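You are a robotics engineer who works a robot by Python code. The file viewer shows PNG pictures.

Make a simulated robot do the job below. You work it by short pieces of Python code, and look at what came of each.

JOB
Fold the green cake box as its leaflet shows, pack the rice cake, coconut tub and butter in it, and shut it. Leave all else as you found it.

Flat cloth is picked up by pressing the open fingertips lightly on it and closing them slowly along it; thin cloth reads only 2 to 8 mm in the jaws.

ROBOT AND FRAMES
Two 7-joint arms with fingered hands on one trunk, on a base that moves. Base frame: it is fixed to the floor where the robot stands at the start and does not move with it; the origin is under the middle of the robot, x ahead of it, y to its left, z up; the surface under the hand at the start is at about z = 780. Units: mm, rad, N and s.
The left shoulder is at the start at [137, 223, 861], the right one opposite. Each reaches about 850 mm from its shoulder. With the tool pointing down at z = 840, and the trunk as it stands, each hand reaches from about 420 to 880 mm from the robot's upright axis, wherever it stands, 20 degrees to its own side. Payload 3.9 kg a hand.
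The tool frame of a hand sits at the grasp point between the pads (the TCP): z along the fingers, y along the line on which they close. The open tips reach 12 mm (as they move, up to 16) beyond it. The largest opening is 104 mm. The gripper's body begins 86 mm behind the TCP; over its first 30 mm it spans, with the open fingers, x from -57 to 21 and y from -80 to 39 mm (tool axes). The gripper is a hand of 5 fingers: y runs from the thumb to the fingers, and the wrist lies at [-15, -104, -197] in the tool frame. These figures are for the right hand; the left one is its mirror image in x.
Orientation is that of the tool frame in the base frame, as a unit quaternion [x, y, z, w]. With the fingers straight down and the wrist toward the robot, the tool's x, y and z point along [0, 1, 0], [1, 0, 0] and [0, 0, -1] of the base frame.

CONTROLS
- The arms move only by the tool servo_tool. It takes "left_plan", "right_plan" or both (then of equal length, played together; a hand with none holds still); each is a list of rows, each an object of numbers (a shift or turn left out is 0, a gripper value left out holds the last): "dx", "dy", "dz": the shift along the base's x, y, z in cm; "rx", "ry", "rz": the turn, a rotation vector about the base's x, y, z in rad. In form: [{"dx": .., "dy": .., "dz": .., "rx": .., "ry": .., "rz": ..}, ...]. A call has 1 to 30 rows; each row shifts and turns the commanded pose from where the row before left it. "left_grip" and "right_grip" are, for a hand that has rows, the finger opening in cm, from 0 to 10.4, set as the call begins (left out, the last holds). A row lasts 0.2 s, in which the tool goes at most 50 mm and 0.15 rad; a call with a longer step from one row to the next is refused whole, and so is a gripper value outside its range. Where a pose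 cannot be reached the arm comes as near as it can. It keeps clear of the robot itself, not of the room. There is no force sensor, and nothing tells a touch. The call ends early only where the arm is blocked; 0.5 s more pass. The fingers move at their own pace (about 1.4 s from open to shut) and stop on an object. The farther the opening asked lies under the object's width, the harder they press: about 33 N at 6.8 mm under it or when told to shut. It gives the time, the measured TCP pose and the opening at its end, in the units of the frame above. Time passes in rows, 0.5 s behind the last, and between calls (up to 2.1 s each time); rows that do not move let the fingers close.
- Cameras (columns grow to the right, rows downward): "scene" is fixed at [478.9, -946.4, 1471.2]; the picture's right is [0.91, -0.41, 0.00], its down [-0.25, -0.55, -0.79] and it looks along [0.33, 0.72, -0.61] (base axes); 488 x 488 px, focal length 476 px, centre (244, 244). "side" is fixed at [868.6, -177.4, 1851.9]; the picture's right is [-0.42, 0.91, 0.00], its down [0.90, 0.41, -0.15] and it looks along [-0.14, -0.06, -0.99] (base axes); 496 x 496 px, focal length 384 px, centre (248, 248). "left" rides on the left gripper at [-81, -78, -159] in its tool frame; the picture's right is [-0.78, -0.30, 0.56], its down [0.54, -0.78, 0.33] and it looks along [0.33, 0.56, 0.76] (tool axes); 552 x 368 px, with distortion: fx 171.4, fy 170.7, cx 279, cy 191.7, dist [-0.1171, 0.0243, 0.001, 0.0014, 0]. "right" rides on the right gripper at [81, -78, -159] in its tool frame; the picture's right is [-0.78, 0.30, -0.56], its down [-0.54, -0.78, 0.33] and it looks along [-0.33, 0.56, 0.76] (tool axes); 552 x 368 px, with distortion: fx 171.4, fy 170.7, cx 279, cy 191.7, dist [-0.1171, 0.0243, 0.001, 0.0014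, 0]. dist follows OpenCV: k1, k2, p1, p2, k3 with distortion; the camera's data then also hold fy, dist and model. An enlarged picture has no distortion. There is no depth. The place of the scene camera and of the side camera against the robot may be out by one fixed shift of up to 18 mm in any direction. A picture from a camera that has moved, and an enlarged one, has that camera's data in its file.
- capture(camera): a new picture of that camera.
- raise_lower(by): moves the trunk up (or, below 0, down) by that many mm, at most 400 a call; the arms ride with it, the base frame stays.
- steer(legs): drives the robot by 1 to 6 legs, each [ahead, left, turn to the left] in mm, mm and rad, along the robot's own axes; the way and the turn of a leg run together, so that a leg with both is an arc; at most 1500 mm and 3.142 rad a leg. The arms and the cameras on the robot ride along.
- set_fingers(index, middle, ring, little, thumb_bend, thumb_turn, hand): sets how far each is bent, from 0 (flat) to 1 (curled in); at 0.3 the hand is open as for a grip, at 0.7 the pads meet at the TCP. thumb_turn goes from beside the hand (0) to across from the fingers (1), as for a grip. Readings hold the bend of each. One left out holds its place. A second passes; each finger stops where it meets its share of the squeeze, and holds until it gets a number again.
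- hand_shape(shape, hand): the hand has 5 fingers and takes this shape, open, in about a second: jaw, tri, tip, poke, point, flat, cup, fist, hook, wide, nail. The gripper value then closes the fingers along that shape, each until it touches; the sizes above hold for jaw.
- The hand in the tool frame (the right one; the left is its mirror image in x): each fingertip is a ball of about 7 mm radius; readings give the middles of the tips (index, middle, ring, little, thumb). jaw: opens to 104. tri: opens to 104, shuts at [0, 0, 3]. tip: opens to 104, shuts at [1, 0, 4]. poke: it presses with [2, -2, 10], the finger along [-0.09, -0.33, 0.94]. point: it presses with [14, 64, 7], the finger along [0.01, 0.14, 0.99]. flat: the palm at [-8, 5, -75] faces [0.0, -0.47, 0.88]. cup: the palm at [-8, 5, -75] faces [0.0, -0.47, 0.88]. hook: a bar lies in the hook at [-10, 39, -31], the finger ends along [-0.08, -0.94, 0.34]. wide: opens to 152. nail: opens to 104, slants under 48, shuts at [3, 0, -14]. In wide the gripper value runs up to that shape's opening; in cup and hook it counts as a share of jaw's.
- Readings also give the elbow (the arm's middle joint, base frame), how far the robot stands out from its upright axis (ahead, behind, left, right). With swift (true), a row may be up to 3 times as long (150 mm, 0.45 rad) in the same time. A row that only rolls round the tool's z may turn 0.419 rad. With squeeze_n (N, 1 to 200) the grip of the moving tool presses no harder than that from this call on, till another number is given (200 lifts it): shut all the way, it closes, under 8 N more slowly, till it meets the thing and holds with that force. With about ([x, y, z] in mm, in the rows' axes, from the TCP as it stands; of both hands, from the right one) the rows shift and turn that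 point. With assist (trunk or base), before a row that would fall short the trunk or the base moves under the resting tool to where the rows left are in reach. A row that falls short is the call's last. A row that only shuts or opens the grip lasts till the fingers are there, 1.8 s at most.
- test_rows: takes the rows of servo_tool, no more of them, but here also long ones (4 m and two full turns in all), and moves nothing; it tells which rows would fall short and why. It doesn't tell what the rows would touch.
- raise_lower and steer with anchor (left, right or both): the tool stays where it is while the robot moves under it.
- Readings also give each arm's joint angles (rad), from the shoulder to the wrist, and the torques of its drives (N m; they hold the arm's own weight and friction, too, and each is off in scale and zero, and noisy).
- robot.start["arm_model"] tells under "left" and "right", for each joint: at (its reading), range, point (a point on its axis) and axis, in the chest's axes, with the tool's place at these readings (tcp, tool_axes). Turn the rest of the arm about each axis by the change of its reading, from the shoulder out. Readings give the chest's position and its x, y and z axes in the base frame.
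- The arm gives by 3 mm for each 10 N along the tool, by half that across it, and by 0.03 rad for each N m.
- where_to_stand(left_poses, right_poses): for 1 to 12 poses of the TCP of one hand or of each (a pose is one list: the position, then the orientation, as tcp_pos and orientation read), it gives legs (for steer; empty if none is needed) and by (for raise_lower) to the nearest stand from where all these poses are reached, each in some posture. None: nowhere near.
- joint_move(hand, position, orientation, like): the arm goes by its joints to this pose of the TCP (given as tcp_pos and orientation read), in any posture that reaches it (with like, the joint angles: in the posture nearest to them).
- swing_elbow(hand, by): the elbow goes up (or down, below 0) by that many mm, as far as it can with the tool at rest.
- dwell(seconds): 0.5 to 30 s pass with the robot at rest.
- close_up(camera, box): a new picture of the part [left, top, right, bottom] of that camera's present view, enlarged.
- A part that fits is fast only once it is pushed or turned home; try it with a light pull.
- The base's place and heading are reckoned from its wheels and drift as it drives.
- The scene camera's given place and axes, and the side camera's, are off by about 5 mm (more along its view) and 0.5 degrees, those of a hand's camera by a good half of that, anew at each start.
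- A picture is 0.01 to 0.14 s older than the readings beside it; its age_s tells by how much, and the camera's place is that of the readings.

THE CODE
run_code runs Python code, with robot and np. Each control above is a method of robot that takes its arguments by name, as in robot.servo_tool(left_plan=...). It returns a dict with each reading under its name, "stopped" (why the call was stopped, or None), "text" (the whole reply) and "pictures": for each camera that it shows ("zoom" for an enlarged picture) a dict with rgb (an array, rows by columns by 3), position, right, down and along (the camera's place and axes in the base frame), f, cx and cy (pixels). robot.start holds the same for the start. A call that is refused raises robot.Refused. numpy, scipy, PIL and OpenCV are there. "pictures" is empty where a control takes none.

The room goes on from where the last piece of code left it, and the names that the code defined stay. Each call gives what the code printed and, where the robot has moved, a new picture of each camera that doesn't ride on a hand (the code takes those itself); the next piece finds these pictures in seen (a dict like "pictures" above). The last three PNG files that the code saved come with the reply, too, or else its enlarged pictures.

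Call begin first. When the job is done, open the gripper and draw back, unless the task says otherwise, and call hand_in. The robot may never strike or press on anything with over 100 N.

Request:
begin()

```text
The code runs in /workdir/runs/start0.
clock: 0.0
left_tcp_pos: [480.7, 156.6, 974.0]
left_orientation: [0.706, 0.708, -0.001, 0.0]
left_finger_gap: 103.6
left_shape: jaw
left_bend: [0.3, 0.3, 0.3, 0.3, 0.3, 0.97]
left_fingertips: [[-6.1, 57.9, 3.0], [11.5, 59.5, 3.6], [27.8, 59.9, -0.1], [43.2, 57.2, -19.2], [-0.5, -59.5, 2.3]]
left_joint angles: [2.564, 0.698, -1.054, 1.92, 1.63, -2.012, 1.211]
left_joint torques: [11.49, -2.14, 4.74, -2.61, -0.66, 0.27, 0.11]
left_elbow: [360.9, 419.8, 1001.2]
right_tcp_pos: [464.2, -270.6, 996.2]
right_orientation: [0.708, 0.706, 0.0, -0.001]
right_finger_gap: 103.7
right_shape: jaw
right_bend: [0.3, 0.3, 0.3, 0.3, 0.3, 0.97]
right_fingertips: [[6.0, 57.7, 2.6], [-10.8, 59.1, 3.6], [-28.1, 58.7, 0.2], [-43.1, 57.0, -19.2], [0.2, -59.3, 2.2]]
right_joint angles: [2.655, 0.993, -1.082, 1.878, 1.7, -2.014, 0.909]
right_joint torques: [8.29, -3.71, 4.33, -1.85, -0.38, 0.32, -0.02]
right_elbow: [289.5, -488.9, 979.8]
trunk travel left (down, up): [-25.0, 366.0]
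robot x, y, heading: [0.3, 1.4, -0.001]
stands out: [557.0, 462.0, 495.0, 565.0]
chest position: [103.7, 0.4, 879.4]
chest axes: [[0.8896, 0.0002, -0.4567], [0.0, 1.0, 0.0005], [0.4567, -0.0005, 0.8896]]
at 0 s; pictures: scene, side
```

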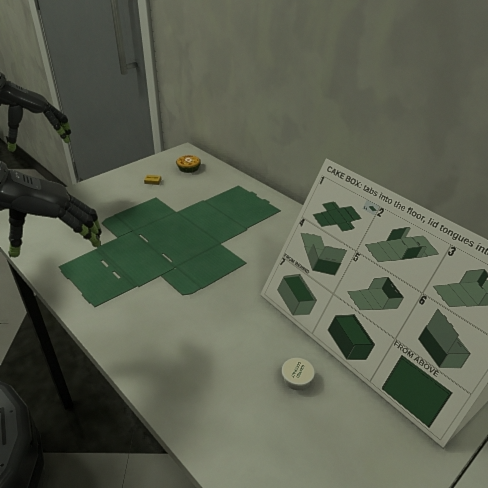

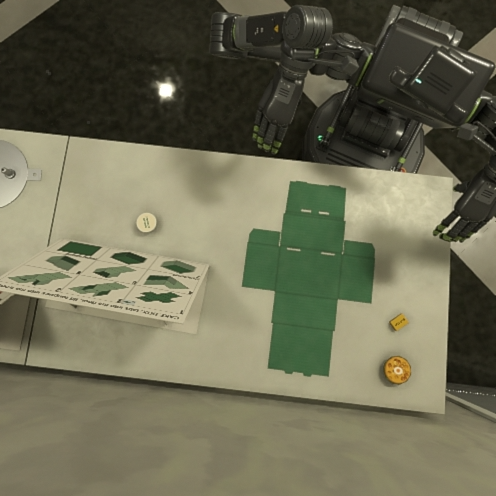

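```python
from PIL import Image
import os
def save(p,name):
    Image.fromarray(p['rgb']).save(name)
r=robot.close_up(camera='scene',box=[255,150,488,450]); save(r['pictures']['zoom'],'leaf.png'); print(r['text'])
print({k:v for k,v in r['pictures']['zoom'].items() if k!='rgb'}, r['pictures']['zoom']['rgb'].shape)
r=robot.close_up(camera='side',box=[205,170,425,390]); save(r['pictures']['zoom'],'blank.png')
r=robot.close_up(camera='scene',box=[50,130,290,320]); save(r['pictures']['zoom'],'blank2.png')
print(robot.start.keys())
```

```text
1.63 times; it has an f, cx and cy of its own
{'position': array([ 478.9, -946.4, 1471.2]), 'right': array([ 0.9103, -0.4139,  0.    ]), 'down': array([-0.2523, -0.5549, -0.7927]), 'along': array([ 0.3281,  0.7216, -0.6096]), 'f': 774.3, 'cx': 91.1, 'cy': 152.9, 'age_s': 0.134} (488, 488, 3)
dict_keys(['stopped', 'text', 'clock', 'left_tcp_pos', 'left_orientation', 'left_finger_gap', 'left_shape', 'left_bend', 'left_fingertips', 'left_joint angles', 'left_joint torques', 'left_elbow', 'right_tcp_pos', 'right_orientation', 'right_finger_gap', 'right_shape', 'right_bend', 'right_fingertips', 'right_joint angles', 'right_joint torques', 'right_elbow', 'trunk travel left (down, up)', 'robot x, y, heading', 'stands out', 'chest position', 'chest axes', 'pictures', 'arm_model'])
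at 0 s; pictures: leaf.png, blank.png, blank2.png
```

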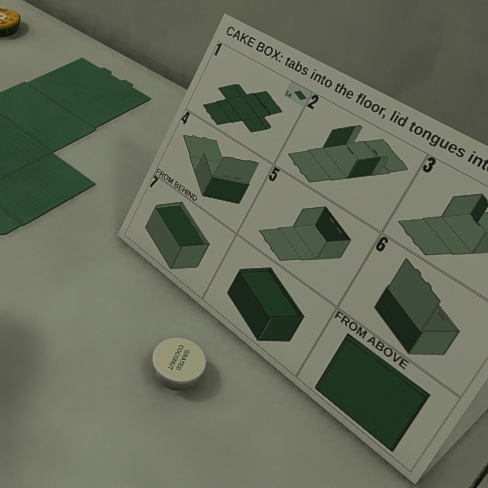

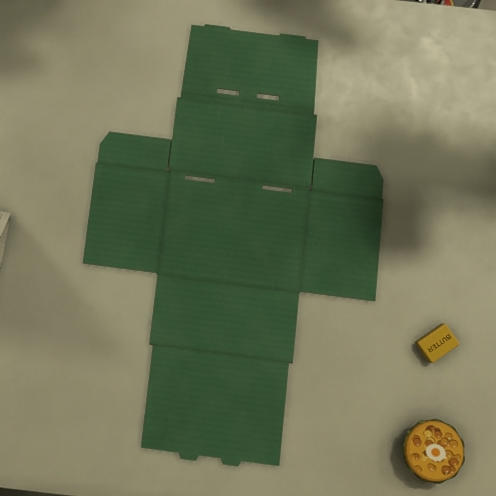

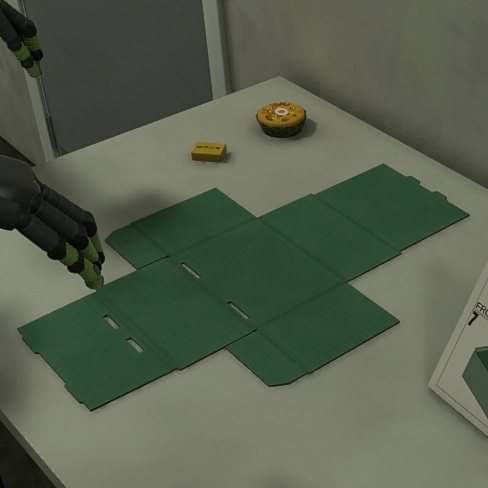

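```python
def zoom(cam,box,name=None):
    r=robot.close_up(camera=cam,box=box); p=r['pictures']['zoom']
    if name: save(p,name)
    return p
a=zoom('scene',[300,180,390,270]); b=zoom('scene',[358,205,448,295]); c=zoom('scene',[415,245,488,318]); d=zoom('scene',[283,212,363,292])
e=zoom('scene',[335,255,415,335]); f=zoom('scene',[400,290,488,378]); g=zoom('scene',[260,255,335,330]); h=zoom('scene',[310,295,392,377]); i=zoom('scene',[368,340,468,440])
def grid(ps,name,n=2):
    ims=[p['rgb'] if isinstance(p,dict) else p for p in ps]
    H=max(i.shape[0] for i in ims); W=max(i.shape[1] for i in ims)
    rows=(len(ims)+n-1)//n
    out=np.zeros((H*rows,W*n,3),np.uint8)
    for k,im in enumerate(ims):
        out[(k//n)*H:(k//n)*H+im.shape[0],(k%n)*W:(k%n)*W+im.shape[1]]=im
    Image.fromarray(out).save(name)
def br(p,g=1.6): return np.clip(p['rgb'].astype(float)*g,0,255).astype(np.uint8)
grid([br(x) for x in [a,b,c,d]],'l1.png'); grid([br(x) for x in [e,f,g,h]],'l2.png'); grid([br(i), zoom('side',[0,200,220,340])],'l3.png')
```

```text
at 0 s; pictures: l1.png, l2.png, l3.png
```

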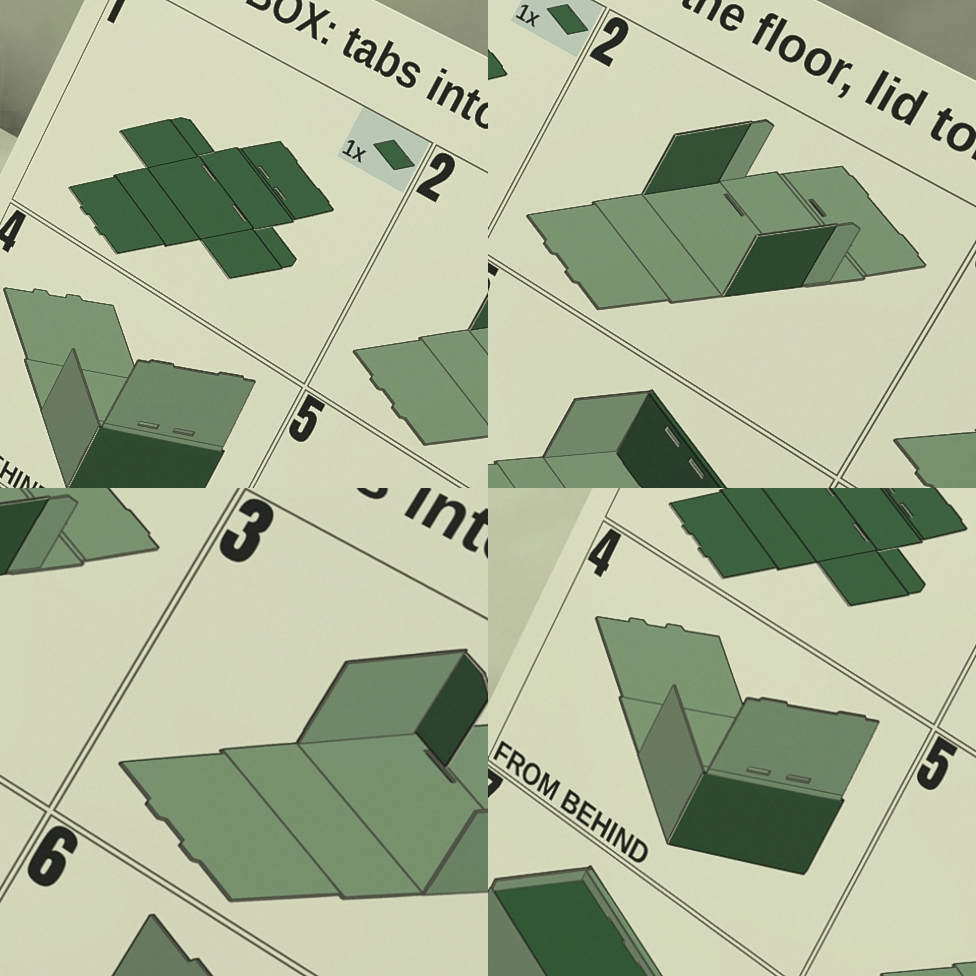

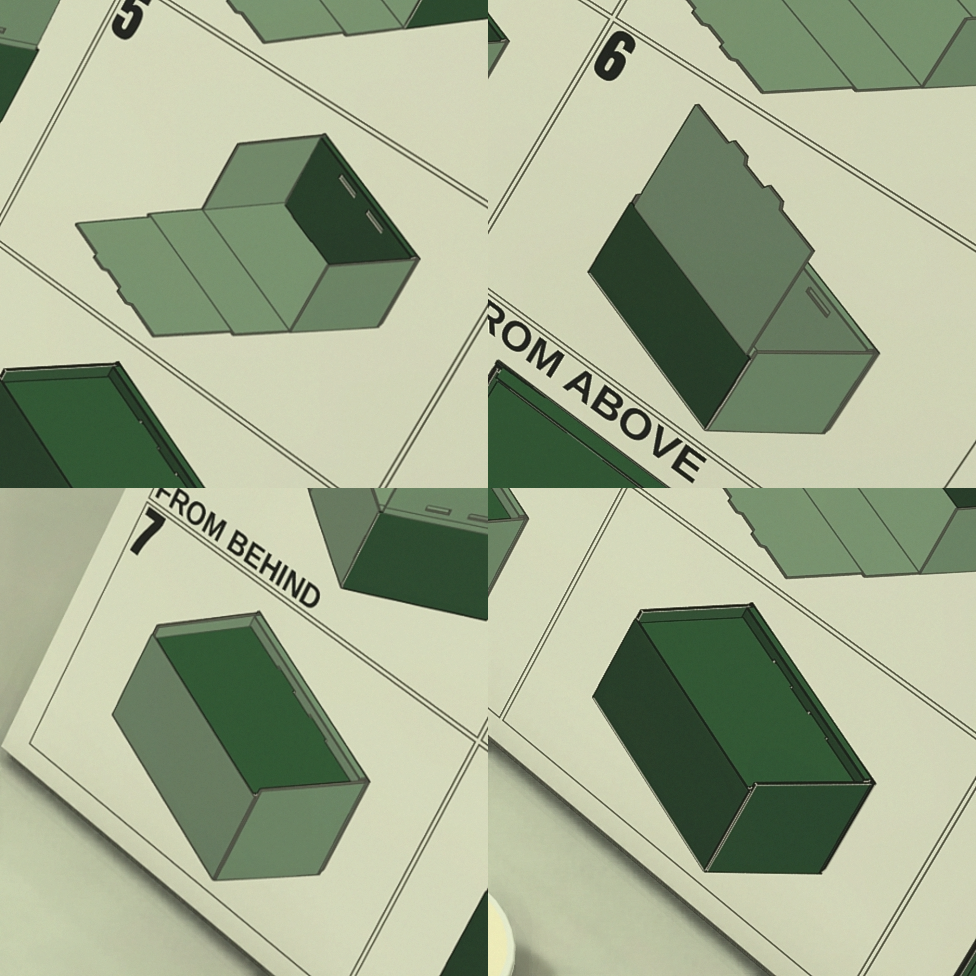

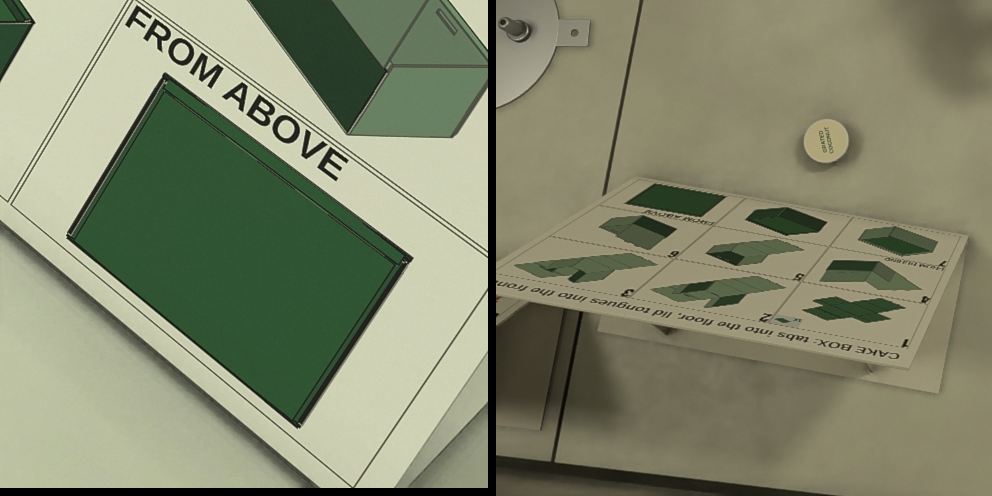

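```python
a=zoom('side',[0,250,90,330]); b=zoom('side',[60,250,210,340])
grid([br(a)[::-1,::-1],br(b)[::-1,::-1]],'l1.png')
Z1=zoom('side',[235,172,385,322]); Z2=zoom('side',[235,240,385,390])
grid([br(Z1,1.8),br(Z2,1.8)],'l2.png')
print({k:v for k,v in Z1.items() if k!='rgb'});print({k:v for k,v in Z2.items() if k!='rgb'})
l=robot.capture(camera='left')['pictures']['left']; r=robot.capture(camera='right')['pictures']['right']
grid([l,r],'hands.png')
print({k:v for k,v in l.items() if k!='rgb'})
print(robot.start['arm_model'])
```

```text
{'position': array([ 868.6, -177.4, 1851.9]), 'right': array([-0.4195,  0.9078,  0.    ]), 'down': array([ 0.8975,  0.4147, -0.1499]), 'along': array([-0.136 , -0.0629, -0.9887]), 'f': 1269.7, 'cx': 43.0, 'cy': 251.3, 'age_s': 0.136}
{'position': array([ 868.6, -177.4, 1851.9]), 'right': array([-0.4195,  0.9078,  0.    ]), 'down': array([ 0.8975,  0.4147, -0.1499]), 'along': array([-0.136 , -0.0629, -0.9887]), 'f': 1269.7, 'cx': 43.0, 'cy': 26.5, 'age_s': 0.136}
{'position': array([ 402.2,   75.3, 1134. ]), 'right': array([-0.2974, -0.7758, -0.5566]), 'down': array([-0.7783,  0.5346, -0.3294]), 'along': array([ 0.5531,  0.3352, -0.7627]), 'f': 171.4, 'cx': 279.0, 'cy': 191.7, 'fy': 170.7, 'dist': array([-0.1171,  0.0243,  0.001 ,  0.0014,  0.    ]), 'model': 'radial', 'age_s': 0.118}
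{'left': {'at': [2.56319, 0.69831, -1.054, 1.92021, 1.62996, -2.01306, 1.21073], 'range': [[-1.15192, 2.96706], [-0.40143, 2.56563], [-2.56563, 2.56563], [0.03491, 2.51327], [-2.86234, 2.86234], [-2.00713, 2.00713], [-3.00197, 3.00197]], 'point': [[37.0, 154.0, -0.4], [37.0, 223.5, -0.5], [77.9, 286.7, 62.7], [171.3, 420.9, 224.8], [154.5, 346.6, 287.7], [103.7, 172.7, 385.1], [153.3, 172.7, 361.2]], 'axis': [[-0.0002, -1.0, 0.0005], [-0.8391, 0.0004, 0.5439], [-0.4168, -0.6431, -0.6424], [0.9022, -0.3787, -0.2062], [0.2467, 0.8455, -0.4735], [-0.4064, -0.3533, -0.8426], [-0.9007, -0.0001, 0.4344]], 'slides': [False, False, False, False, False, False, False], 'tcp': [286.9, 157.7, 257.6], 'tool_axes': [[-0.0006, 1.0, -0.0008], [0.889, 0.0009, 0.4579], [0.4579, -0.0005, -0.889]]}, 'right': {'at': [2.65482, 0.99362, -1.0828, 1.87745, 1.69925, -2.01341, 0.90932], 'range': [[-1.15192, 2.96706], [-0.40143, 2.56563], [-2.56563, 2.56563], [0.03491, 2.51327], [-2.86234, 2.86234], [-2.00713, 2.00713], [-3.00197, 3.00197]], 'point': [[36.9, -153.1, -0.3], [36.9, -222.6, -0.3], [61.8, -305.0, 47.3], [118.5, -487.4, 175.6], [108.9, -431.5, 256.5], [79.3, -284.9, 397.7], [128.8, -285.0, 373.8]], 'axis': [[-0.0002, -1.0, 0.0005], [0.8854, -0.0004, -0.4648], [0.2534, -0.8378, 0.4835], [-0.9647, -0.2556, 0.0628], [-0.1442, 0.7128, 0.6864], [0.3419, -0.615, 0.7105], [0.9009, -0.0007, -0.4341]], 'slides': [False, False, False, False, False, False, False], 'tcp': [262.5, -270.1, 270.2], 'tool_axes': [[0.0011, 1.0, 0.0005], [0.8888, -0.0012, 0.4582], [0.4582, 0.0, -0.8888]]}}
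at 0 s; pictures: l1.png, l2.png, hands.png
```

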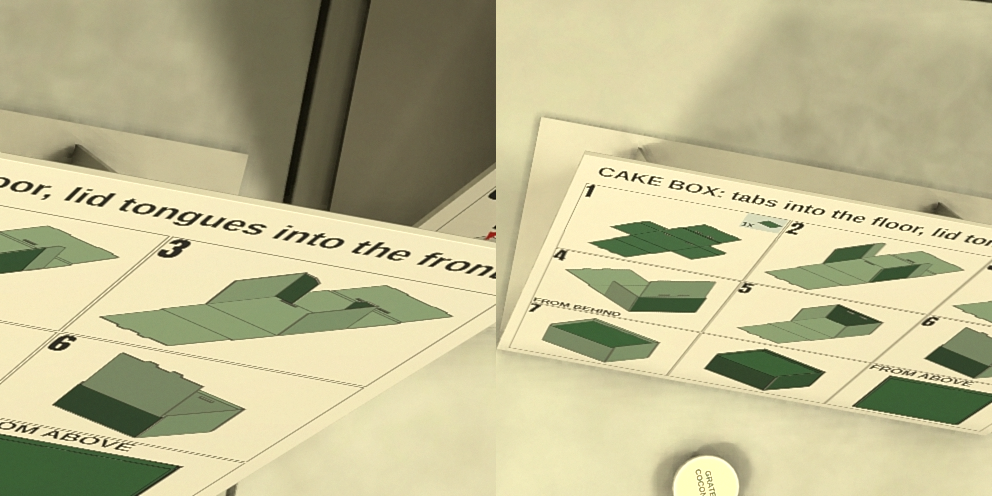

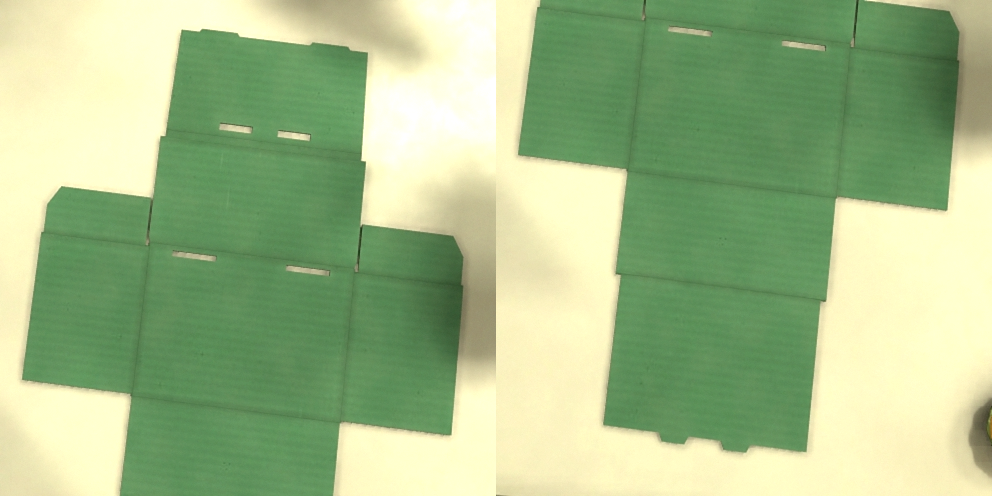

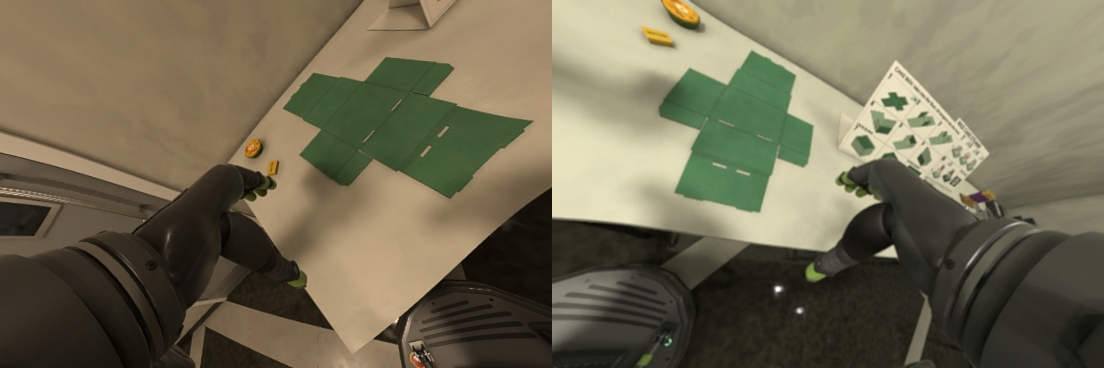

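```python
import cv2
from scipy.spatial.transform import Rotation as Rot
np.set_printoptions(precision=1,suppress=True,linewidth=160)
def ray(p,u,v):
    if 'dist' in p and p.get('dist') is not None:
        K=np.array([[p['f'],0,p['cx']],[0,p.get('fy',p['f']),p['cy']],[0,0,1.]])
        x,y=cv2.undistortPointsIter(np.array([[[u,v]]],float),K,np.array(p['dist']),None,None,(3,100,1e-9))[0,0]
    else: x=(u-p['cx'])/p['f']; y=(v-p['cy'])/p['f']
    d=np.array(p['along'])+x*np.array(p['right'])+y*np.array(p['down'])
    return np.array(p['position'],float),d/np.linalg.norm(d)
def bp(p,u,v,z=780):
    o,d=ray(p,u,v); return o+d*(z-o[2])/d[2]
def proj(p,X):
    X=np.atleast_2d(X)-np.array(p['position'])
    zz=X@np.array(p['along'])
    x=X@np.array(p['right'])/zz; y=X@np.array(p['down'])/zz
    if 'dist' in p and p.get('dist') is not None:
        k1,k2,p1,p2,k3=p['dist']; r2=x*x+y*y; s=1+k1*r2+k2*r2*r2+k3*r2**3
        x,y=x*s+2*p1*x*y+p2*(r2+2*x*x), y*s+p1*(r2+2*y*y)+2*p2*x*y
    return np.stack([p['cx']+p['f']*x,p['cy']+p.get('fy',p['f'])*y],1)
def tri(obs):
    A=np.zeros((3,3));b=np.zeros(3)
    for p,u,v in obs:
        o,d=ray(p,u,v); M=np.eye(3)-np.outer(d,d); A+=M; b+=M@o
    X=np.linalg.solve(A,b)
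    return X,[float(np.linalg.norm(np.cross(X-ray(*o)[0],ray(*o)[1])).round(1)) for o in obs]
pts={'inner_tl':(Z1,181,30),'inner_tr':(Z1,367,53),'fw_tl':(Z1,161,137),'fw_tr':(Z1,366,162),'floor_fl':(Z1,148,244),'floor_fr':(Z1,357,270),'floor_bl':(Z1,132,395),'floor_br':(Z1,341,422),
'sideL_b':(Z1,22,380),'sideL_f':(Z1,41,232),'sideR_f':(Z1,463,286),'sideR_b':(Z1,451,435),'earL':(Z1,62,186),'earLi':(Z1,151,198),'earR':(Z1,454,236),'earRi':(Z1,362,225),
'bw_l':(Z2,616-496,273),'bw_r':(Z2,826-496,301),'lid_l':(Z2,604-496,425),'lid_r':(Z2,807-496,452)}
W={}
for k,(p,u,v) in pts.items():
    W[k]=bp(p,u,v,782); print(k,W[k])
print('cake',bp(robot.start['pictures']['side'],398,370,805),'butter',bp(robot.start['pictures']['side'],399,322,797),'tub',bp(robot.start['pictures']['side'],146,222,805))
for uv in [(452,177),(443,412),(69,136),(28,366)]: print(bp(robot.start['pictures']['side'],*uv))
```

```text
inner_tl [ 492.9 -218.   782. ]
inner_tr [443.9 -62.1 782. ]
fw_tl [ 588.  -194.8  782. ]
fw_tr [534.1 -25.5 782. ]
floor_fl [ 678.1 -166.8  782. ]
floor_fr [624.    3.7 782. ]
floor_bl [ 800.7 -126.7  782. ]
floor_br [747.9  41.  782. ]
sideL_b [ 828.  -215.6  782. ]
sideL_f [ 707. -254.  782.]
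sideR_f [598.9  90.6 782. ]
sideR_b [719.3 128.4 782. ]
earL [ 663.1 -254.4  782. ]
earLi [ 640.6 -180.8  782. ]
earR [562.2  67.6 782. ]
earRi [586.4  -7.4 782. ]
bw_l [ 882.1 -101.   782. ]
bw_r [830.1  65.6 782. ]
lid_l [996.9 -59.9 782. ]
lid_r [947.1  98.3 782. ]
cake [853.7 250.4 805. ] butter [735.9 210.3 797. ] tub [ 777.3 -532.7  805. ]
[283.2 204.8 780. ]
[903.5 408.3 780. ]
[ 639.2 -866.   780. ]
[1262.4 -649.3  780. ]
at 0 s; pictures: none, as the robot has not moved
```

```python
a=zoom('scene',[160,235,250,305]); b=zoom('scene',[52,235,142,315]); c=zoom('scene',[135,140,215,200]); d=zoom('scene',[265,340,330,405])
grid([br(x,1.8) for x in [a,b,c,d]],'l1.png')
a=zoom('side',[275,172,358,255]); b=zoom('side',[240,215,323,298]); c=zoom('side',[260,310,343,393]); d=zoom('side',[355,305,438,388])
grid([br(x,1.8) for x in [a,b,c,d]],'l2.png')
S=[a,b,c,d]
```

```text
at 0 s; pictures: l1.png, l2.png
```

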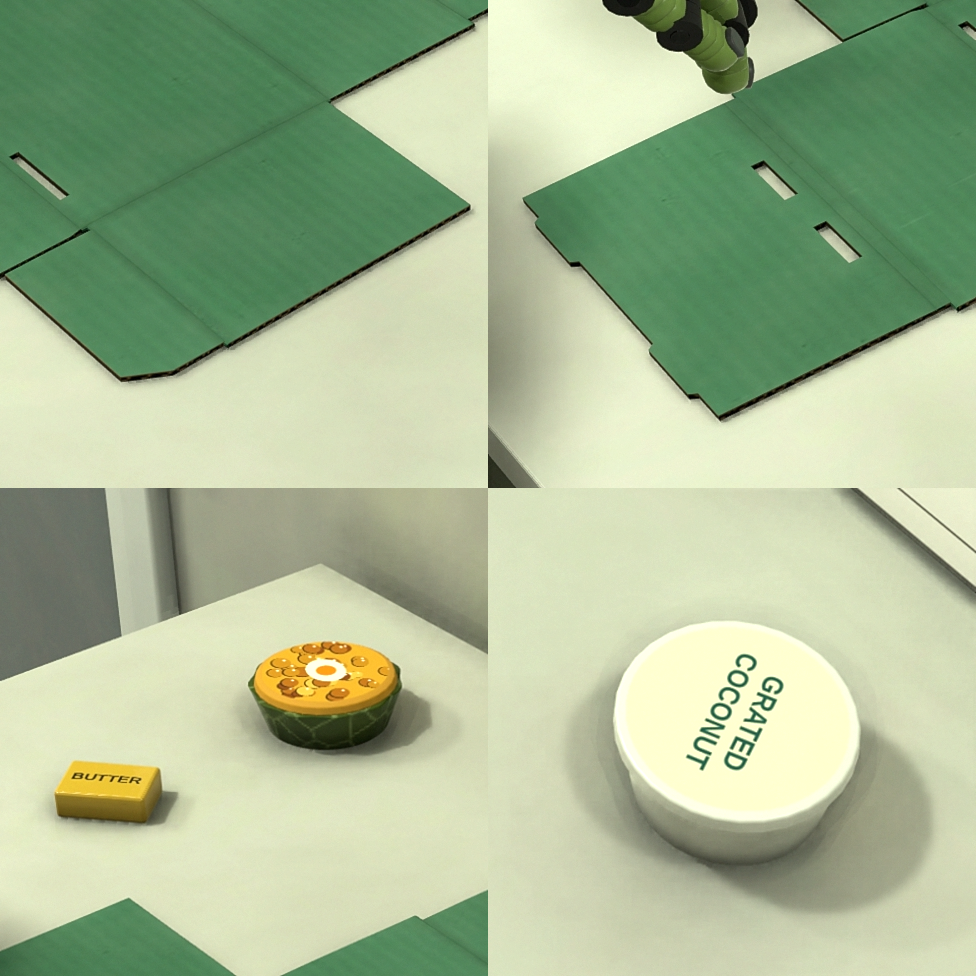

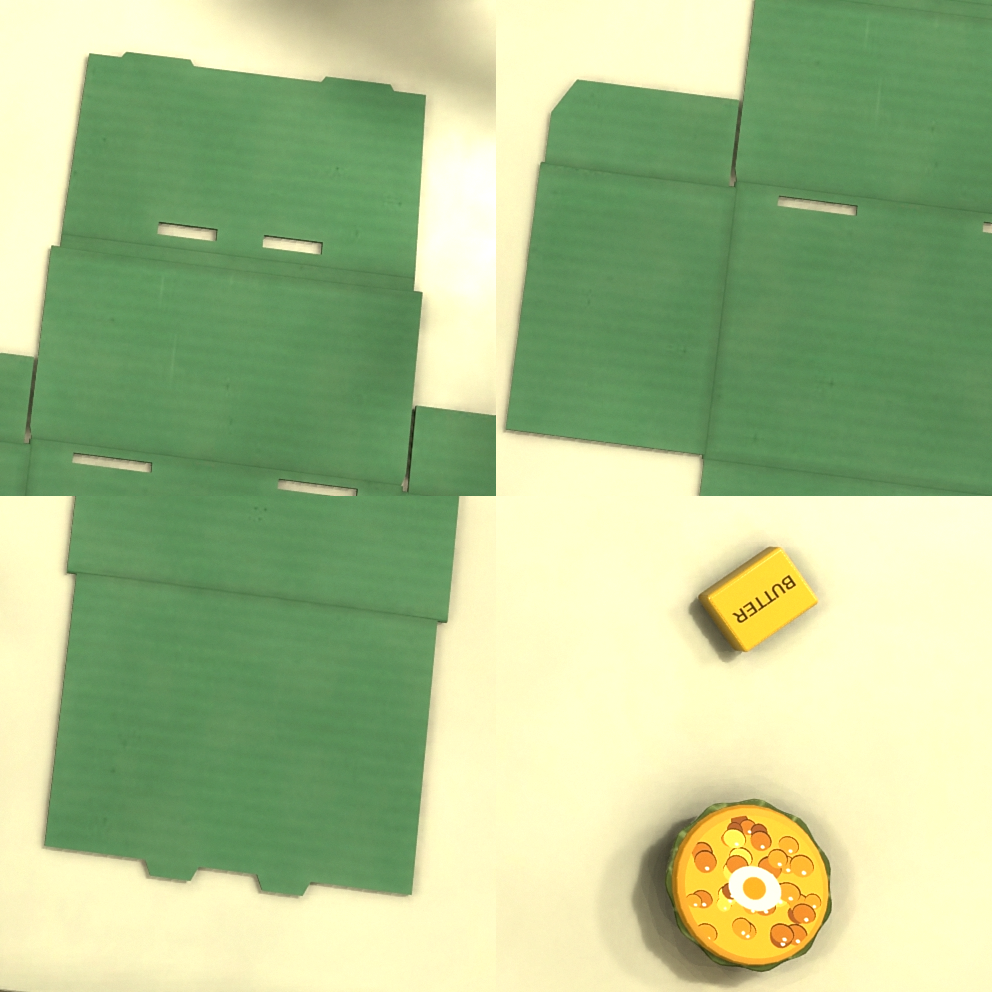

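```python
a,b,c,d=S
zt=783
fl=bp(b,735-496,183,zt); fr=bp(a,407,488,zt); bl=bp(b,703-496,456,zt)
br_=bp(Z1,341,422,zt)
C0=(fl+fr+bl+br_)/4
ea=bp(c,45,846-496,zt)-bp(a,89,54,zt); ea/=np.linalg.norm(ea); eb=np.array([-ea[1],ea[0],0])
print(C0,ea*1000,np.degrees(np.arctan2(ea[1],ea[0])))
def B(p,u,v): 
    X=bp(p,u,v,zt)-C0; return np.array([X@ea,X@eb])
for n,(p,u,v) in dict(in_l=(a,89,54),in_r=(a,426,96),tab1a=(a,123,57),tab1b=(a,127,52),tab1c=(a,190,60),tab1d=(a,194,67),tab2a=(a,322,82),tab2b=(a,326,77),tab2c=(a,390,85),tab2d=(a,394,91),
  s1a=(a,159,222),s1b=(a,217,241),s2a=(a,264,236),s2b=(a,322,254),crease_in_l=(a,62,233),crease_in_r=(a,416,278),fw_l=(a,52,246),fw_r=(a,422,293),in_l2=(a,61,246),fs1a=(a,73,453),fs1b=(a,151,473),fs2a=(a,278,478),fl=(a,30,439),fr=(a,407,488),
  ear1=(b,577-496,80),ear2=(b,551-496,112),ear3=(b,739-496,100),ear4=(b,545-496,162),side1=(b,540-496,162),side2=(b,505-496,430),bl=(b,703-496,456),ear5=(b,732-496,173),fw5=(b,742-496,100),
  bw_l=(c,67,573-496),bw_r=(c,447,622-496),lid0=(c,76,574-496),lid1=(c,437,621-496),lid_l=(c,45,846-496),lid_r=(c,412,894-496),t1=(c,141,859-496),t2=(c,148,877-496),t3=(c,188,882-496),t4=(c,199,868-496),t5=(c,256,875-496),t6=(c,261,891-496),t7=(c,302,896-496),t8=(c,310,882-496)).items(): print(n,B(p,u,v))
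# items
sc=zoom('scene',[135,140,215,200]); st=zoom('scene',[265,340,330,405]); sd=zoom('side',[105,180,188,263])
print(tri([(d,753-496,888-496),(sc,326,670-488)]))
print(tri([(d,763-496,598-496),(sc,108,777-488)]))
grid([br(sd)],'l1.png',1)
for uv in [(702,597),(773,547),(818,599),(747,651)]: print(bp(d,uv[0]-496,uv[1]-496,798))
print(bp(d,666-496,880-496,808),bp(d,835-496,890-496,808))
```

```text
[712.6 -62.3 783. ] [954.6 297.9   0. ] 17.330988825395856
in_l [-255.9  -82.8]
in_r [-256.2   80.9]
tab1a [-256.6  -66.3]
tab1b [-259.3  -64.7]
tab1c [-259.3  -34. ]
tab1d [-256.1  -31.7]
tab2a [-256.6   30.4]
tab2b [-259.4   32.1]
tab2c [-259.4   63.1]
tab2d [-256.6   65.3]
s1a [-177.3  -40.1]
s1b [-171.6  -11.6]
s2a [-177.    10.5]
s2b [-171.8   38.8]
crease_in_l [-165.9  -85.5]
crease_in_r [-166.    84.4]
fw_l [-159.   -89.5]
fw_r [-159.1   87.9]
in_l2 [-159.5  -85.2]
fs1a [-60.9 -68. ]
fs1b [-56.2 -30.5]
fs2a [-61.6  28.9]
fl [-64.9 -88.9]
fr [-64.8  89.6]
ear1 [-103.8 -169.1]
ear2 [ -86.9 -179.3]
ear3 [-104.2  -91.7]
ear4 [ -62.7 -179. ]
side1 [ -62.4 -181.4]
side2 [  64.7 -181.1]
bl [ 64.7 -88.5]
ear5 [-69.  -90.9]
fw5 [-104.4  -90.3]
bw_l [151.1 -87.6]
bw_r [150.4  87. ]
lid0 [151.  -83.4]
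lid1 [150.5  82.4]
lid_l [272.1 -82.8]
lid_r [271.4  82.9]
t1 [272.1 -39.3]
t2 [279.5 -35.3]
t3 [279.3 -17.2]
t4 [272.6 -13. ]
t5 [272.3  12.7]
t6 [278.9  15.7]
t7 [278.6  34.1]
t8 [272.2  37. ]
(array([850.3, 245.3, 824.8]), [5.5, 5.5])
(array([732.3, 208.1, 813.7]), [5.4, 5.4])
[746.6 186.5 798. ]
[712.4 207.5 798. ]
[725.4 234.4 798. ]
[760.3 213.7 798. ]
[868.  213.8 808. ] [840.9 282.7 808. ]
at 0 s; pictures: l1.png
```

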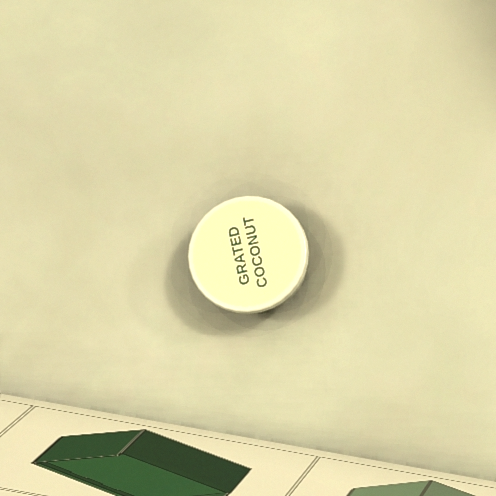

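```python
r=robot.steer(legs=[[0,0,0.303],[0,-270,0]])
print(r['text'])
```

```text
clock: 3.2
left_tcp_pos: [492.7, 38.5, 974.5]
left_orientation: [0.59, 0.807, -0.001, -0.002]
left_finger_gap: 103.6
left_shape: jaw
left_bend: [0.3, 0.3, 0.3, 0.3, 0.3, 0.97]
left_fingertips: [[-6.1, 57.9, 3.0], [11.5, 59.5, 3.6], [27.8, 59.9, -0.1], [43.2, 57.2, -19.2], [-0.5, -59.5, 2.3]]
left_joint angles: [2.564, 0.696, -1.054, 1.918, 1.63, -2.014, 1.21]
left_joint torques: [11.75, -2.39, 4.66, -2.85, -0.67, 0.24, 0.11]
left_elbow: [297.1, 258.6, 1001.2]
right_tcp_pos: [607.6, -374.1, 997.0]
right_orientation: [0.591, 0.807, 0.0, -0.002]
right_finger_gap: 103.7
right_shape: jaw
right_bend: [0.3, 0.3, 0.3, 0.3, 0.3, 0.97]
right_fingertips: [[6.0, 57.7, 2.6], [-10.8, 59.1, 3.6], [-28.1, 58.7, 0.2], [-43.1, 57.0, -19.2], [0.2, -59.3, 2.2]]
right_joint angles: [2.655, 0.995, -1.082, 1.876, 1.7, -2.012, 0.908]
right_joint torques: [7.83, -3.66, 4.38, -1.76, -0.36, 0.36, 0.0]
right_elbow: [505.9, -631.3, 979.5]
trunk travel left (down, up): [-25.0, 366.0]
robot x, y, heading: [83.3, -255.4, 0.305]
stands out: [557.0, 462.0, 494.0, 566.0]
chest position: [180.8, -223.0, 879.0]
chest axes: [[0.8479, 0.2695, -0.4567], [-0.3024, 0.9532, 0.001], [0.4356, 0.1372, 0.8896]]
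at 3 s; pictures: scene, side
```

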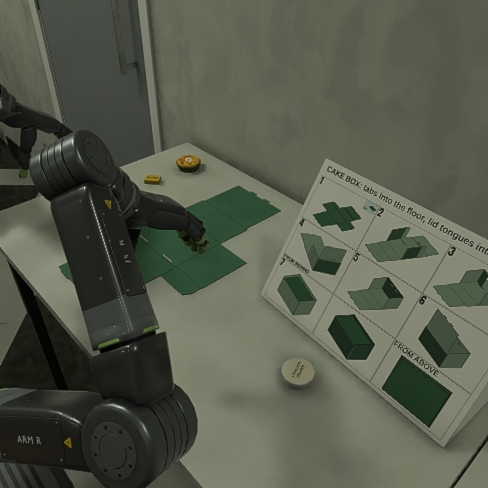

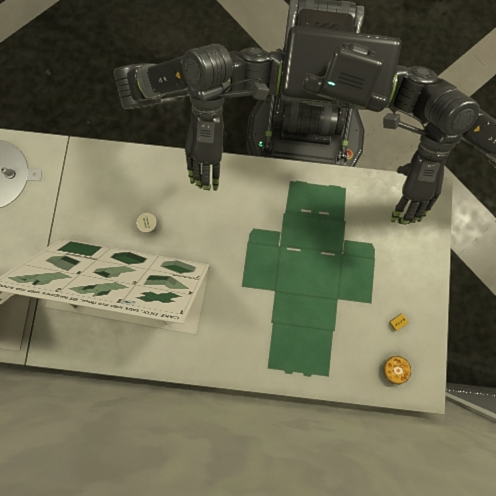

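```python
ang=np.radians(17.33)
RT=Rot.from_euler('z',ang).as_matrix(); OT=np.array([712.6,-62.3,0.])
def toT(X): return (np.asarray(X,float)-OT)@RT
def toW(X): return np.asarray(X,float)@RT.T+OT
D0=np.array([[0,1,0],[1,0,0],[0,0,-1.]]).T
def Rz(d): return Rot.from_euler('z',d,degrees=True).as_matrix()
def Ry(d): return Rot.from_euler('y',d,degrees=True).as_matrix()
def Rx(d): return Rot.from_euler('x',d,degrees=True).as_matrix()
st=dict(r); cmd={}
def upd(r):
    for k,v in r.items():
        if k not in('pictures',): st[k]=v
    return r
def meas(h): return toT(st[h+'_tcp_pos']), RT.T@Rot.from_quat(st[h+'_orientation']).as_matrix()
def sync(h=None):
    for k in ([h] if h else ['left','right']): cmd[k]=meas(k)
sync()
def tips(h):
    p,R=meas(h); return p+np.array(st[h+'_fingertips'])@R.T
def rep(hs=('left','right')):
    for h in hs:
        p,R=meas(h); e=p-cmd[h][0]; er=Rot.from_matrix(R@cmd[h][1].T).as_rotvec()
        print(h,'p',p,'err',e,'rot_err_deg',np.degrees(er),'gap',st[h+'_finger_gap'],'elbow',toT(st[h+'_elbow']),'q',np.round(st[h+'_joint angles'],2).tolist())
def interp(p0,R0,p1,R1,v,w,n=None):
    rv=Rot.from_matrix(R1@R0.T).as_rotvec()
    if n is None: n=max(1,int(np.ceil(np.linalg.norm(p1-p0)/v-1e-9)),int(np.ceil(np.linalg.norm(rv)/w-1e-9)))
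    return [(p0+(p1-p0)*k/n,Rot.from_rotvec(rv*k/n).as_matrix()@R0) for k in range(1,n+1)]
def torows(c,path):
    rows=[];p0,R0=c
    for p,R in path:
        d=RT@(p-p0)/10; rv=RT@Rot.from_matrix(R@R0.T).as_rotvec()
        rows.append(dict(dx=float(d[0]),dy=float(d[1]),dz=float(d[2]),rx=float(rv[0]),ry=float(rv[1]),rz=float(rv[2]))); p0,R0=p,R
    return rows
def mkpath(h,wps,v,w):
    if isinstance(wps,tuple): wps=[wps]
    path=[];p0,R0=cmd[h]
    for p,R in wps:
        p=p0 if p is None else np.array(p,float); R=R0 if R is None else R
        path+=interp(p0,R0,p,R,v,w); p0,R0=p,R
    return path
def play(paths,quiet=False,**kw):
    n=max(len(p) for p in paths.values())
    for h in paths: paths[h]=paths[h]+[paths[h][-1]]*(n-len(paths[h]))
    for i in range(0,n,30):
        a={h+'_plan':torows(cmd[h],paths[h][i:i+30]) for h in paths}
        r=upd(robot.servo_tool(**a,**kw))
        for h in paths: cmd[h]=paths[h][min(n,i+30)-1]
        if r['stopped']:
            print('STOPPED',r['stopped']); rep(paths.keys()); 
            for h in paths: sync(h)
            raise RuntimeError('stopped')
    if not quiet: rep(paths.keys())
    return r
def mv(left=None,right=None,v=35,w=0.12,quiet=False,**kw):
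    paths={}
    if left is not None: paths['left']=mkpath('left',left,v,w)
    if right is not None: paths['right']=mkpath('right',right,v,w)
    return play(paths,quiet,**kw)
def grip(h,g,**kw): return play({h:[cmd[h]]},quiet=True,**{h+'_grip':g/10},**kw)
def test(h,wps):
    if isinstance(wps,tuple): wps=[wps]
    r=robot.test_rows(**{h+'_plan':torows(cmd[h],[(np.array(p,float),R) for p,R in wps])}); return r['text']
def shape(h,s): return upd(robot.hand_shape(shape=s,hand=h))
def cap(c): return robot.capture(camera=c)['pictures'][c]
rep()
r=shape('right','nail'); print(r['text'])
for g in [104,70,48,40,30,20,10]:
    r=grip('right',g); print(g,st['right_finger_gap'],st['right_fingertips'],st['right_bend'])
print(r['text']); print(r['pictures'].keys())
```

```text
left p [-179.9  161.7  974.5] err [0. 0. 0.] rot_err_deg [0. 0. 0.] gap 103.6 elbow [-301.1  430.1 1001.2] q [2.56, 0.7, -1.05, 1.92, 1.63, -2.01, 1.21]
right p [-193.1 -266.4  997. ] err [0. 0. 0.] rot_err_deg [0. 0. 0.] gap 103.7 elbow [-366.8 -481.6  979.5] q [2.66, 1.0, -1.08, 1.88, 1.7, -2.01, 0.91]
clock: 4.1
left_tcp_pos: [493.1, 39.6, 975.6]
left_orientation: [0.59, 0.807, -0.001, -0.002]
left_finger_gap: 103.6
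left_shape: jaw
left_bend: [0.3, 0.3, 0.3, 0.3, 0.3, 0.97]
left_fingertips: [[-6.1, 57.9, 3.0], [11.5, 59.5, 3.6], [27.8, 59.9, -0.1], [43.2, 57.2, -19.2], [-0.5, -59.5, 2.3]]
left_joint angles: [2.564, 0.698, -1.054, 1.92, 1.63, -2.014, 1.21]
left_joint torques: [11.41, -1.82, 4.64, -2.67, -0.65, 0.29, 0.11]
left_elbow: [297.7, 253.7, 1002.7]
right_tcp_pos: [608.2, -372.4, 997.2]
right_orientation: [0.591, 0.807, 0.0, -0.002]
right_finger_gap: 103.3
right_shape: nail
right_bend: [0.31, 0.92, 0.94, 0.92, 0.3, 0.97]
right_fingertips: [[0.8, 58.3, 2.9], [-8.4, -2.6, -45.2], [-25.5, -7.0, -53.0], [-36.7, -10.9, -55.8], [0.2, -59.3, 2.2]]
right_joint angles: [2.655, 0.993, -1.084, 1.876, 1.7, -2.014, 0.909]
right_joint torques: [8.34, -4.2, 4.25, -1.99, -0.38, 0.31, -0.06]
right_elbow: [505.8, -631.6, 979.4]
trunk travel left (down, up): [-25.0, 366.0]
robot x, y, heading: [83.3, -255.5, 0.305]
stands out: [557.0, 462.0, 495.0, 565.0]
chest position: [180.7, -222.6, 879.0]
chest axes: [[0.8479, 0.2695, -0.4566], [-0.3027, 0.9531, 0.0005], [0.4353, 0.1378, 0.8897]]
104 103.6 [[0.7, 57.8, 1.8], [-9.3, -3.7, -45.8], [-24.9, -6.6, -55.4], [-36.9, -8.1, -61.4], [0.0, -60.8, 1.9]] [0.3, 0.93, 0.95, 0.96, 0.3, 0.97]
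70 70.9 [[0.5, 42.2, 2.9], [-9.3, -3.7, -45.8], [-24.9, -6.6, -55.4], [-36.9, -8.1, -61.4], [0.3, -44.1, 1.4]] [0.44, 0.93, 0.95, 0.96, 0.43, 1.0]
48 47.7 [[0.6, 31.0, -14.1], [-9.3, -3.7, -45.8], [-24.9, -6.6, -55.4], [-35.3, -8.6, -61.8], [0.9, -32.0, -13.5]] [0.6, 0.93, 0.95, 0.96, 0.39, 1.0]
40 38.8 [[1.8, 24.9, -14.4], [-8.4, -2.8, -48.5], [-24.9, -7.0, -56.2], [-35.3, -8.6, -61.8], [0.9, -24.7, -15.2]] [0.68, 0.93, 0.95, 0.96, 0.44, 1.0]
30 29.1 [[2.1, 21.6, -15.1], [-9.6, -4.2, -47.3], [-24.9, -7.1, -54.9], [-35.3, -8.6, -61.8], [1.8, -21.2, -16.0]] [0.71, 0.93, 0.95, 0.96, 0.5, 1.0]
20 21.0 [[3.1, 17.3, -13.6], [-9.6, -4.2, -47.3], [-23.5, -7.1, -55.7], [-35.3, -8.6, -61.8], [2.5, -18.8, -14.5]] [0.72, 0.93, 0.95, 0.96, 0.5, 1.0]
10 10.8 [[2.6, 12.0, -13.9], [-9.6, -4.2, -47.3], [-23.5, -7.1, -55.7], [-37.2, -8.3, -62.1], [2.2, -13.2, -15.3]] [0.74, 0.93, 0.95, 0.96, 0.5, 1.0]
clock: 12.2
left_tcp_pos: [493.1, 39.6, 975.5]
left_orientation: [0.59, 0.807, -0.001, -0.002]
left_finger_gap: 103.6
left_shape: jaw
left_bend: [0.3, 0.3, 0.3, 0.3, 0.3, 0.97]
left_fingertips: [[-6.1, 57.9, 3.0], [11.5, 59.5, 3.6], [27.8, 59.9, -0.1], [43.2, 57.2, -19.2], [-0.5, -59.5, 2.3]]
left_joint angles: [2.564, 0.698, -1.054, 1.918, 1.63, -2.014, 1.21]
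left_joint torques: [11.51, -2.13, 4.62, -2.78, -0.64, 0.27, 0.09]
left_elbow: [297.7, 253.7, 1002.7]
right_tcp_pos: [606.1, -373.1, 996.9]
right_orientation: [0.591, 0.806, -0.001, -0.002]
right_finger_gap: 10.8
right_shape: nail
right_bend: [0.74, 0.93, 0.95, 0.96, 0.5, 1.0]
right_fingertips: [[2.6, 12.0, -13.9], [-9.6, -4.2, -47.3], [-23.5, -7.1, -55.7], [-37.2, -8.3, -62.1], [2.2, -13.2, -15.3]]
right_joint angles: [2.656, 0.993, -1.082, 1.876, 1.702, -2.016, 0.911]
right_joint torques: [8.13, -3.75, 4.27, -1.92, -0.34, 0.27, -0.04]
right_elbow: [506.8, -631.5, 981.8]
right joints allow a turn about the tool's z of: [0.349, -1.92]
trunk travel left (down, up): [-25.0, 366.0]
robot x, y, heading: [83.3, -255.5, 0.305]
stands out: [557.0, 462.0, 495.0, 565.0]
chest position: [180.7, -222.6, 879.0]
chest axes: [[0.8479, 0.2695, -0.4566], [-0.3026, 0.9531, 0.0005], [0.4354, 0.1378, 0.8896]]
dict_keys([])
at 12 s; pictures: scene, side
```

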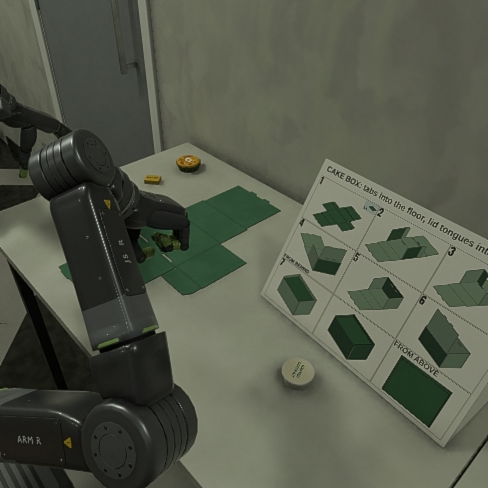

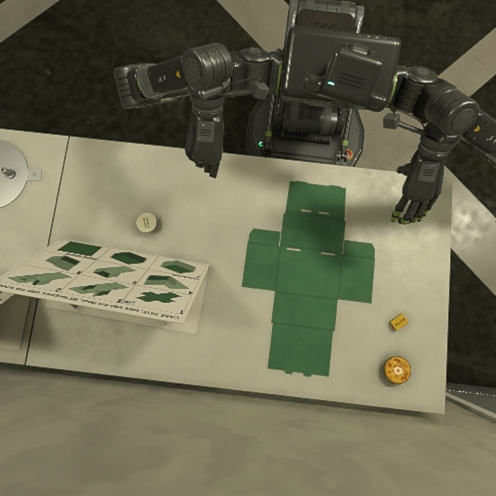

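```python
sync()
print(test('right',((-60,-170,880),D0)))
mv(right=((-60,-170,880),D0),right_grip=4.4)
print(st['right_fingertips'],tips('right'))
SC=robot.start['pictures']['scene']; SD=robot.start['pictures']['side']
def zat(cam,X,half,name=None,p=None):
    p=p or {'scene':SC,'side':SD}.get(cam) or cap(cam)
    u,v=proj(p,toW(X))[0]; H,Wd=p['rgb'].shape[:2]
    hx=half*Wd/H
    u=np.clip(u,hx,Wd-hx); v=np.clip(v,half,H-half)
    return zoom(cam,[float(u-hx),float(v-half),float(u+hx),float(v+half)],name)
X=meas('right')[0]
grid([br(zat('scene',X+[0,0,30],45),2),br(zat('right',X,40),1.5),br(zat('left',X+[0,0,30],35),2),cap('right')],'l1.png')
```

```text
every row is in reach
right fingertips at the last pose, as now bent (base frame): [[716.0, -236.0, 895.0], [704.0, -252.0, 928.0], [706.0, -267.0, 937.0], [709.0, -280.0, 943.0], [693.0, -244.0, 897.0]]
right p [ -62.5 -169.5  881.2] err [-2.5  0.5  1.2] rot_err_deg [-0.   0.3  0.2] gap 44.1 elbow [-286.8 -428.5  948. ] q [2.34, 0.76, -1.25, 1.84, 1.35, -1.71, 1.02]
[[1.1, 29.5, -13.2], [-9.6, -4.2, -47.3], [-24.8, -6.8, -56.2], [-37.1, -7.6, -61.1], [0.9, -30.2, -14.2]] [[ -33.  -168.3  894.3]
 [ -66.5 -179.   928.5]
 [ -69.  -194.2  937.4]
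 [ -69.7 -206.5  942.4]
 [ -92.7 -168.6  895.5]]
at 14 s; pictures: scene, side, l1.png
```

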